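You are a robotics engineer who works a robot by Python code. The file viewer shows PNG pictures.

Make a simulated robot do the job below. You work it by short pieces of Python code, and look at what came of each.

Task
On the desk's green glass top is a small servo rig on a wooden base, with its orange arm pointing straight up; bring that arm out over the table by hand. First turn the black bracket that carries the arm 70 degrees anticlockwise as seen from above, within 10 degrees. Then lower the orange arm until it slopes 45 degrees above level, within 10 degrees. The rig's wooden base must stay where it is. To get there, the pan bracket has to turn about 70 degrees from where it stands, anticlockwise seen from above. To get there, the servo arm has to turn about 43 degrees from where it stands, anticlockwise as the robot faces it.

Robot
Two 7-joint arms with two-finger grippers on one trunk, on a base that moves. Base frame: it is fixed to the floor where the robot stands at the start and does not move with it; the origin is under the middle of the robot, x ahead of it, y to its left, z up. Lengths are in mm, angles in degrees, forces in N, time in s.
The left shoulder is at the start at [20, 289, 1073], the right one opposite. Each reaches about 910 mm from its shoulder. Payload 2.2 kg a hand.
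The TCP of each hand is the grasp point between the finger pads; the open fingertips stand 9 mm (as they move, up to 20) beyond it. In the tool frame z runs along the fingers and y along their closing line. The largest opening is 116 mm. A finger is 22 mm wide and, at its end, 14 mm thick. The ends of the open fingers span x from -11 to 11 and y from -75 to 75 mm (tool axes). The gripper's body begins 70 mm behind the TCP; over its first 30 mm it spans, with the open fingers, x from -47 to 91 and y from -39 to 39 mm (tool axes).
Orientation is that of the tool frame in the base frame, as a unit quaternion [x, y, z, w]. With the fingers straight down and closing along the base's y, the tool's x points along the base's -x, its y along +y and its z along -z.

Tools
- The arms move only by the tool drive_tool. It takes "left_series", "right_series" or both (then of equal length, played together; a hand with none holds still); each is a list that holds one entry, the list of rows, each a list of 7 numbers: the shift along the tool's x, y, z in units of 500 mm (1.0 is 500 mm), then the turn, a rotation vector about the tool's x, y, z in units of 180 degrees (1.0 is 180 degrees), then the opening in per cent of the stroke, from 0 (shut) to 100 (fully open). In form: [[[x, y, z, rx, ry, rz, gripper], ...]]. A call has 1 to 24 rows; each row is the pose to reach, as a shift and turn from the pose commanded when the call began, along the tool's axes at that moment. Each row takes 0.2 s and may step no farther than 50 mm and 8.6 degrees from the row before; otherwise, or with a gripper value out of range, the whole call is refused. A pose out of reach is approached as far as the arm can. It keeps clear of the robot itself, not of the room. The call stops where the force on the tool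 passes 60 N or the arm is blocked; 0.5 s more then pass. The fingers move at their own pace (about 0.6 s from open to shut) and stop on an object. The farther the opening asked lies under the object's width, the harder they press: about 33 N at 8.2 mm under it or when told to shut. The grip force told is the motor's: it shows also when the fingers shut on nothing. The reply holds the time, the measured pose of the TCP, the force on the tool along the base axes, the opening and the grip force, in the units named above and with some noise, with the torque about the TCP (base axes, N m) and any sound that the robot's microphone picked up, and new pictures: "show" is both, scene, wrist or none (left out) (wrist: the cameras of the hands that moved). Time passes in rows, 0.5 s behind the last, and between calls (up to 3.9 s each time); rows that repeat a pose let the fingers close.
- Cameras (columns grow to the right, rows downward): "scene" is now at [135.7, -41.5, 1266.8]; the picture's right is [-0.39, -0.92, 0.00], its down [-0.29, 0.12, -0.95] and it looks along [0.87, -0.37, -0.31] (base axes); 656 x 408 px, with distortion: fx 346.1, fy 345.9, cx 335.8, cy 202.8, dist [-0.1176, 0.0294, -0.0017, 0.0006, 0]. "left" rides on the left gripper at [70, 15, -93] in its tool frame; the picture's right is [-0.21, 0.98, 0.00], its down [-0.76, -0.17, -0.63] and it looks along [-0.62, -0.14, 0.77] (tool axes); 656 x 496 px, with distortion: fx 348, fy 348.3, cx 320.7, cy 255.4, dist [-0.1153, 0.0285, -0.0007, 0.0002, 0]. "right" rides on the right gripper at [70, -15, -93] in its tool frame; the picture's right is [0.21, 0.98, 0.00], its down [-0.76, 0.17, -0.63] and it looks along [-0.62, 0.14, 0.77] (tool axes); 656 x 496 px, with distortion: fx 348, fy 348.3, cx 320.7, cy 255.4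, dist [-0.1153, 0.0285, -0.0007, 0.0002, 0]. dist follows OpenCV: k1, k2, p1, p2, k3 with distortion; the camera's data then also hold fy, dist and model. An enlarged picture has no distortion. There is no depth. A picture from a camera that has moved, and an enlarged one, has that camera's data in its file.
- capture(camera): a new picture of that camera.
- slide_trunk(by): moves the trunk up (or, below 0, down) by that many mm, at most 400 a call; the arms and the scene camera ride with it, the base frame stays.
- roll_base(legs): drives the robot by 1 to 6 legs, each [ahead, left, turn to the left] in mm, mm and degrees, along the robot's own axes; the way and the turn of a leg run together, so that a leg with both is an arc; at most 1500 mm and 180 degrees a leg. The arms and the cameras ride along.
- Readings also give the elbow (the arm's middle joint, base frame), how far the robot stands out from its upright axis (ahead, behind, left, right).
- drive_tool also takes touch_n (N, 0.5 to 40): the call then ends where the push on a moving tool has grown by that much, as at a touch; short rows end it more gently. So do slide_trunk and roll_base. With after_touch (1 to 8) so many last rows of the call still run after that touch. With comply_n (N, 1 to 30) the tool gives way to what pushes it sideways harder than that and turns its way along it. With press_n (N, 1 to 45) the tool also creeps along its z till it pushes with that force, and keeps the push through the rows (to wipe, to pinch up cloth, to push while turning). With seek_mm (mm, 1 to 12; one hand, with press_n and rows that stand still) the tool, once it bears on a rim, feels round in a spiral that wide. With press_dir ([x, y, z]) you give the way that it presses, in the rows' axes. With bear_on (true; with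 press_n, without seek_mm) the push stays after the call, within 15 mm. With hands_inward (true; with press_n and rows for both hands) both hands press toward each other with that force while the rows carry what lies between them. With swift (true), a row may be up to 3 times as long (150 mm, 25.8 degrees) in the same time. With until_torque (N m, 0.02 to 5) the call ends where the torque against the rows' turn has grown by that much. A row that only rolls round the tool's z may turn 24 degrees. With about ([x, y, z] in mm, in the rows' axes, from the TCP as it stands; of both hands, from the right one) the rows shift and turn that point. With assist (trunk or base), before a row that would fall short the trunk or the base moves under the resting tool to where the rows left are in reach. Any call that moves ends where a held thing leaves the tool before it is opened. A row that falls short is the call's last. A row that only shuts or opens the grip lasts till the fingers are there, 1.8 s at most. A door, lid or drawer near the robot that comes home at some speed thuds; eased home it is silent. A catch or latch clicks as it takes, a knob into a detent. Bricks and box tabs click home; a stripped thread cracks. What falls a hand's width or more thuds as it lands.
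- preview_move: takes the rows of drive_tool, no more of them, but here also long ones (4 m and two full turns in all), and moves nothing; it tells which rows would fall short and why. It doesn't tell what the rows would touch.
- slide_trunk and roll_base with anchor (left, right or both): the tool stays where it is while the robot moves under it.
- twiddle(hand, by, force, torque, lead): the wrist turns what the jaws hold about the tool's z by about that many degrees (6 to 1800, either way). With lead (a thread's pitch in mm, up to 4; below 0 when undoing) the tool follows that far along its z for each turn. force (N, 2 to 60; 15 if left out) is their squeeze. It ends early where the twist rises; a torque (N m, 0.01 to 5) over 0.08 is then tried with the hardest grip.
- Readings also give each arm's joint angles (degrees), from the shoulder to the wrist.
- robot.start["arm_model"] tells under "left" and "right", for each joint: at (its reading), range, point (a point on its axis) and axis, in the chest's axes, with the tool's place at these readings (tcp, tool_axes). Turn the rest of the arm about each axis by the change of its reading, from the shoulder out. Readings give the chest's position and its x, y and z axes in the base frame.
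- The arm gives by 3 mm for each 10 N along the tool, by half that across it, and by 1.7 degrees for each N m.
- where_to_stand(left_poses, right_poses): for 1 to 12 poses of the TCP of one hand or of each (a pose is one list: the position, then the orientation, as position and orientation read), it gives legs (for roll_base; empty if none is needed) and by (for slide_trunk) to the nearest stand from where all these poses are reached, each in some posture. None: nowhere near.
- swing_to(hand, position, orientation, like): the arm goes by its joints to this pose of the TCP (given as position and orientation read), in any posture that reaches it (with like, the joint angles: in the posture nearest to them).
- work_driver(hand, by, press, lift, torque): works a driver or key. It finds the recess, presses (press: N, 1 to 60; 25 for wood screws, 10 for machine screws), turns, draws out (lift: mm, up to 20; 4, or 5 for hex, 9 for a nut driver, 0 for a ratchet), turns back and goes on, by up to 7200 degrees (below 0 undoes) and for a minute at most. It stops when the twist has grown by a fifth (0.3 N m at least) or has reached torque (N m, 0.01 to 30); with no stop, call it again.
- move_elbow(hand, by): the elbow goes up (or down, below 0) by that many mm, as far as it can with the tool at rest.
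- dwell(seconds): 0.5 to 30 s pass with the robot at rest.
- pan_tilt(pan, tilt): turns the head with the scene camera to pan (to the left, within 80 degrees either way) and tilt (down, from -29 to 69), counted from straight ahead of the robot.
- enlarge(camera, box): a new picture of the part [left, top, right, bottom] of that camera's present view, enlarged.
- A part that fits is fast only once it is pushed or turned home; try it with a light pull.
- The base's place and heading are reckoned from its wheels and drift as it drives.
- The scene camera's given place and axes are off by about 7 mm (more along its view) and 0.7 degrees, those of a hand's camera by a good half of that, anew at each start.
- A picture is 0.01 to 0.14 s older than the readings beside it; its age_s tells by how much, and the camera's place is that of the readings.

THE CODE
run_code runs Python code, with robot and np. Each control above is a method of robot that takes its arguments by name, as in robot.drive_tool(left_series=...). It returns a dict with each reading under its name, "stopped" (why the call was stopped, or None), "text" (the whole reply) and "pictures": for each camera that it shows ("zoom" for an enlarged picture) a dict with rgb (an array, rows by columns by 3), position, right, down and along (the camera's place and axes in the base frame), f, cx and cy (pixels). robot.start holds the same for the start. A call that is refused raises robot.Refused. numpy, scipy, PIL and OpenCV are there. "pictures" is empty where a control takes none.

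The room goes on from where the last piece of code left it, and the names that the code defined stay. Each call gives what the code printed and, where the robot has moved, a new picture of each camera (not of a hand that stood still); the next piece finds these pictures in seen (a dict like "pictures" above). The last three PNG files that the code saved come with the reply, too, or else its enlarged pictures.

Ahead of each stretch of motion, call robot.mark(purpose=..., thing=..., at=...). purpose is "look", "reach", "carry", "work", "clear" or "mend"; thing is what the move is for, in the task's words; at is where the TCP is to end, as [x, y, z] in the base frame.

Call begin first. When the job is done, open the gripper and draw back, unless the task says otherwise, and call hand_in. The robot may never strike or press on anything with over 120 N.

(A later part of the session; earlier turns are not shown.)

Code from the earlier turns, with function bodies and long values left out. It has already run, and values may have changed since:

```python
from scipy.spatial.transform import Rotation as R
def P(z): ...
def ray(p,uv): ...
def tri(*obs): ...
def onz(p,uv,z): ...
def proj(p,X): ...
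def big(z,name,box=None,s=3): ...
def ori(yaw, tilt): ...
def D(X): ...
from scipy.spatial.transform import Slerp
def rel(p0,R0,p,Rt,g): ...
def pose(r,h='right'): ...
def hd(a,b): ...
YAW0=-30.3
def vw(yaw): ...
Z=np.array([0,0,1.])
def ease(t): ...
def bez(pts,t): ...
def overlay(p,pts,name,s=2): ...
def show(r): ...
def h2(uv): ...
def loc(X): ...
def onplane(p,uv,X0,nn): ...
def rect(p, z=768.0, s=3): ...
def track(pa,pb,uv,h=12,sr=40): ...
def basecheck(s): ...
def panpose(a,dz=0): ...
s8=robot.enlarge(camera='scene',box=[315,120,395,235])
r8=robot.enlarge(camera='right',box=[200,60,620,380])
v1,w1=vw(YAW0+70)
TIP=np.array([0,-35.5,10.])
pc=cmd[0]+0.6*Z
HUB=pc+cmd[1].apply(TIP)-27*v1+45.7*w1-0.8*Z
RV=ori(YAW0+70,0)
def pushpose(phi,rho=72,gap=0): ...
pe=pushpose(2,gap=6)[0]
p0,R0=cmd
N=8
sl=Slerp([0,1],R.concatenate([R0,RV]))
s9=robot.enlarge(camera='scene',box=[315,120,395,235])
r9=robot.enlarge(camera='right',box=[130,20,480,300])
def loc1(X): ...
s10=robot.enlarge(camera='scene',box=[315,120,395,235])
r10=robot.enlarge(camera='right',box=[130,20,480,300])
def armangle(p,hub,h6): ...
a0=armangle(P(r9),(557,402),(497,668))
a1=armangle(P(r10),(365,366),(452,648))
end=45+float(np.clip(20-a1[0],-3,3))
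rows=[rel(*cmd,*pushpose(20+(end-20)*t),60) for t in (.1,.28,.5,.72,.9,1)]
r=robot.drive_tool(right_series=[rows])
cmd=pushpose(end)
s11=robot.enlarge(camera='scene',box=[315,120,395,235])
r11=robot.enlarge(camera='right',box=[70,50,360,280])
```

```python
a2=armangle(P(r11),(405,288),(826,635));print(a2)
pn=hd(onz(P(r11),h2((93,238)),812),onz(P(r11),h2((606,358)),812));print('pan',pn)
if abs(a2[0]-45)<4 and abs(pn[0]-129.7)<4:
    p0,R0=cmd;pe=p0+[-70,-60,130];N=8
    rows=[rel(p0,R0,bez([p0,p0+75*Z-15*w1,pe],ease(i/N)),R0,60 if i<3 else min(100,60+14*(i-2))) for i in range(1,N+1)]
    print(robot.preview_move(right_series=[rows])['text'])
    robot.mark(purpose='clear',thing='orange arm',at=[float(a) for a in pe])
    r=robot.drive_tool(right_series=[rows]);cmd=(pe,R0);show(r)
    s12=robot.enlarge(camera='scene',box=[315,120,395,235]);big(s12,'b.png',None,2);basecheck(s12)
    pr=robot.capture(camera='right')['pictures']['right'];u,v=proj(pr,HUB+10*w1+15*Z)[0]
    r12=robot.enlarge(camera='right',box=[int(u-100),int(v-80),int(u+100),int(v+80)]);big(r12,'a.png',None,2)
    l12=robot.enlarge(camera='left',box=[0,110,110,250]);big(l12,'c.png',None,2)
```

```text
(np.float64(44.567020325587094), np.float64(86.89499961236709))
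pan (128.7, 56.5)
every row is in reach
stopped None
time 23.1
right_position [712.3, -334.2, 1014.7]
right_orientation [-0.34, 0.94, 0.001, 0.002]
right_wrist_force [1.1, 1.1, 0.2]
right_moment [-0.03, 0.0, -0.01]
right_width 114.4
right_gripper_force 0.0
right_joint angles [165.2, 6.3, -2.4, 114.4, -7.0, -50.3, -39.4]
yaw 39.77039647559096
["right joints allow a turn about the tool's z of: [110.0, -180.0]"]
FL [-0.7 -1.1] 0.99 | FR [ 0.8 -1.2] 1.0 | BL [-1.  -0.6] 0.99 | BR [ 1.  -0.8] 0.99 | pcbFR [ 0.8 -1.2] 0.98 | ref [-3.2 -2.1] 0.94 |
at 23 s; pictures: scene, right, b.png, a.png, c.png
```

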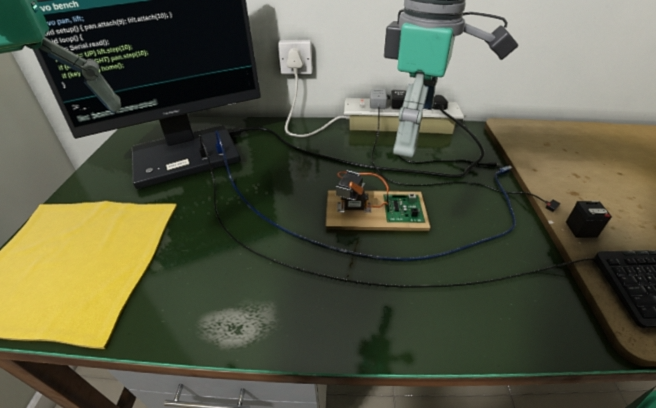

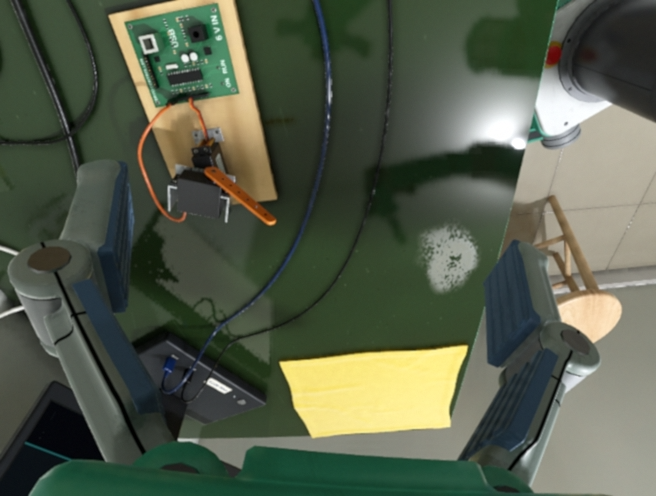

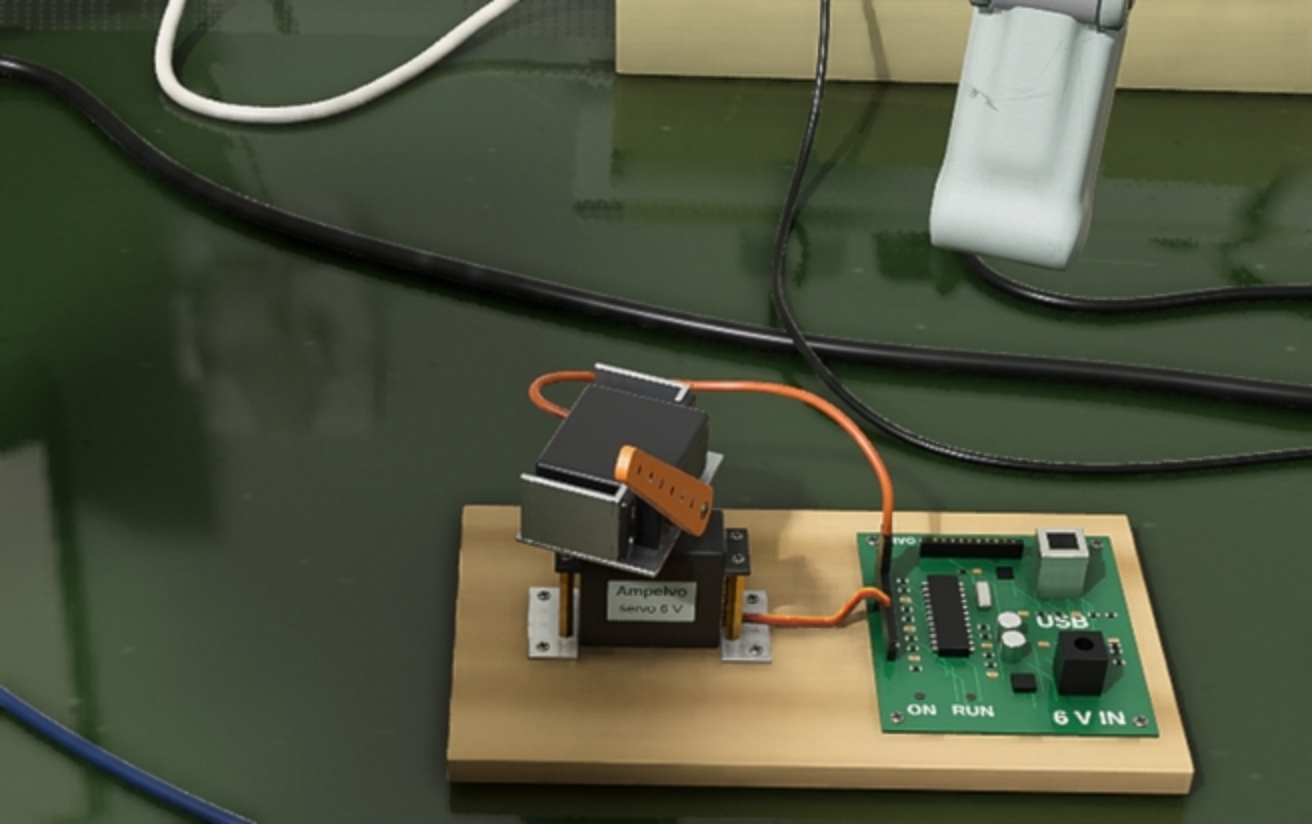

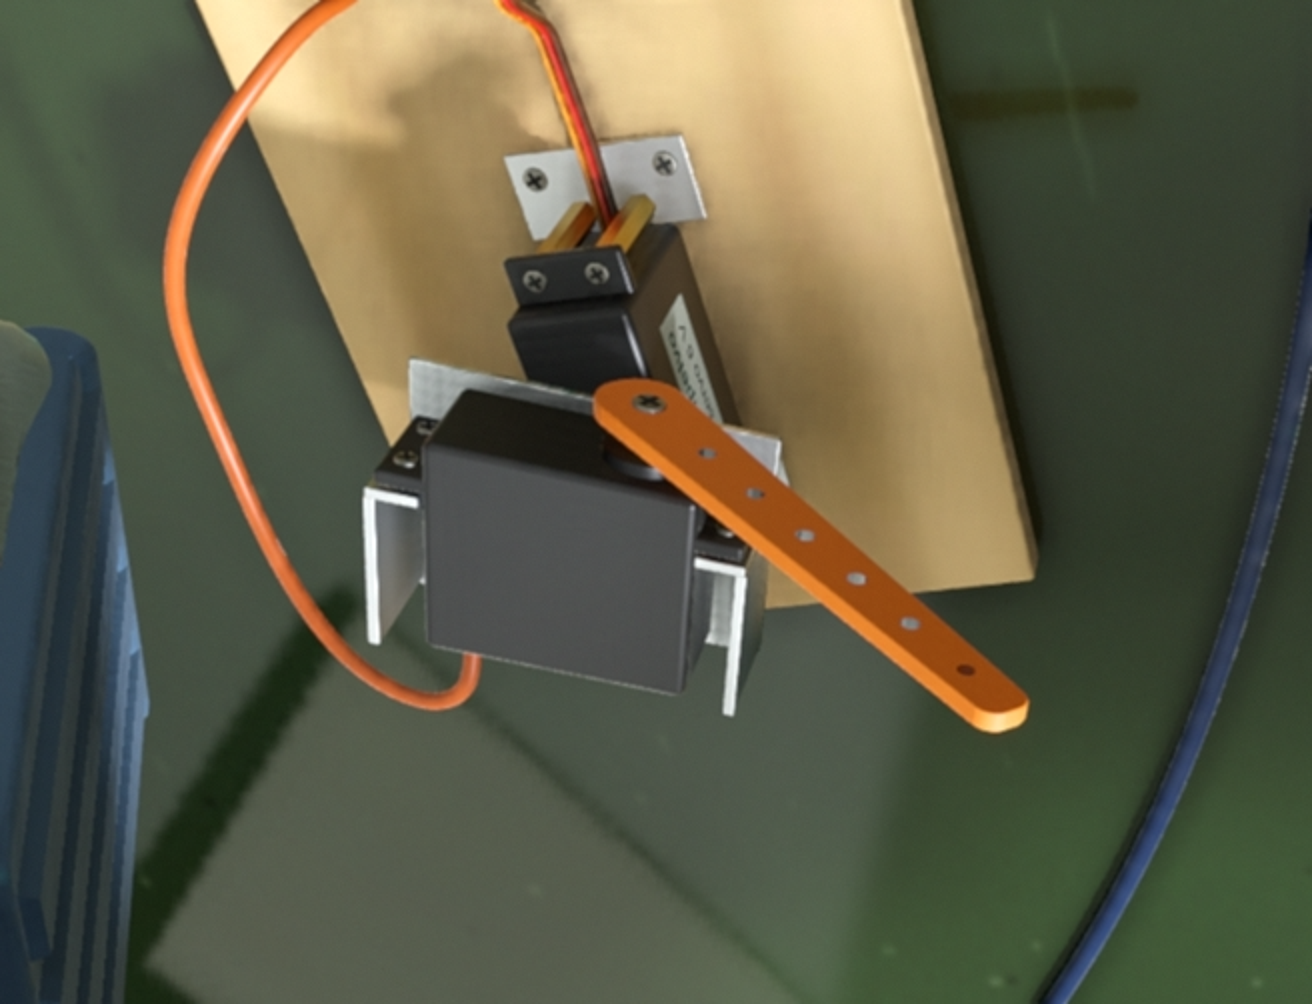

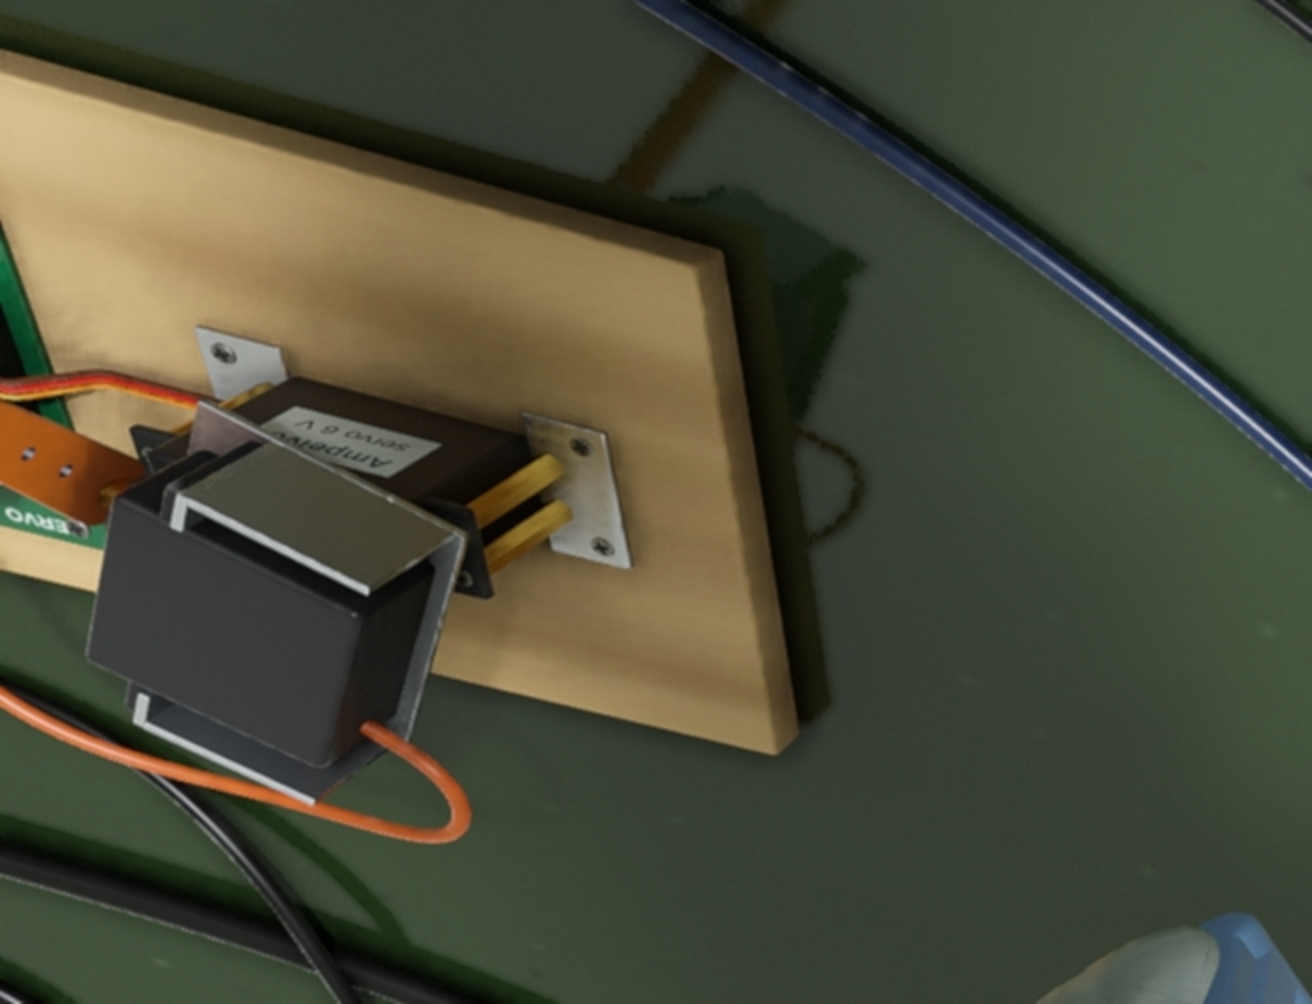

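```python
T={k:tri((P(s12),h2(a)),(P(r12),h2(b)))[0] for k,(a,b) in {'hub':((705,511),(649,403)),'h6':((639,470),(965,670)),'pFL':((655,573),(781,440)),'pFR':((723,455),(410,359))}.items()}
d=T['h6']-T['hub'];print('slope',np.degrees(np.arctan2(d[2],np.hypot(*d[:2]))),'len',np.linalg.norm(d),'pan',hd(T['pFR'],T['pFL'])[0]-59.8)
```

```text
slope 43.74940492172462 len 76.07619683237107 pan 69.2
at 23 s; pictures: none, as the robot has not moved
```

Request:
hand_in()

```text
Handed in.
```

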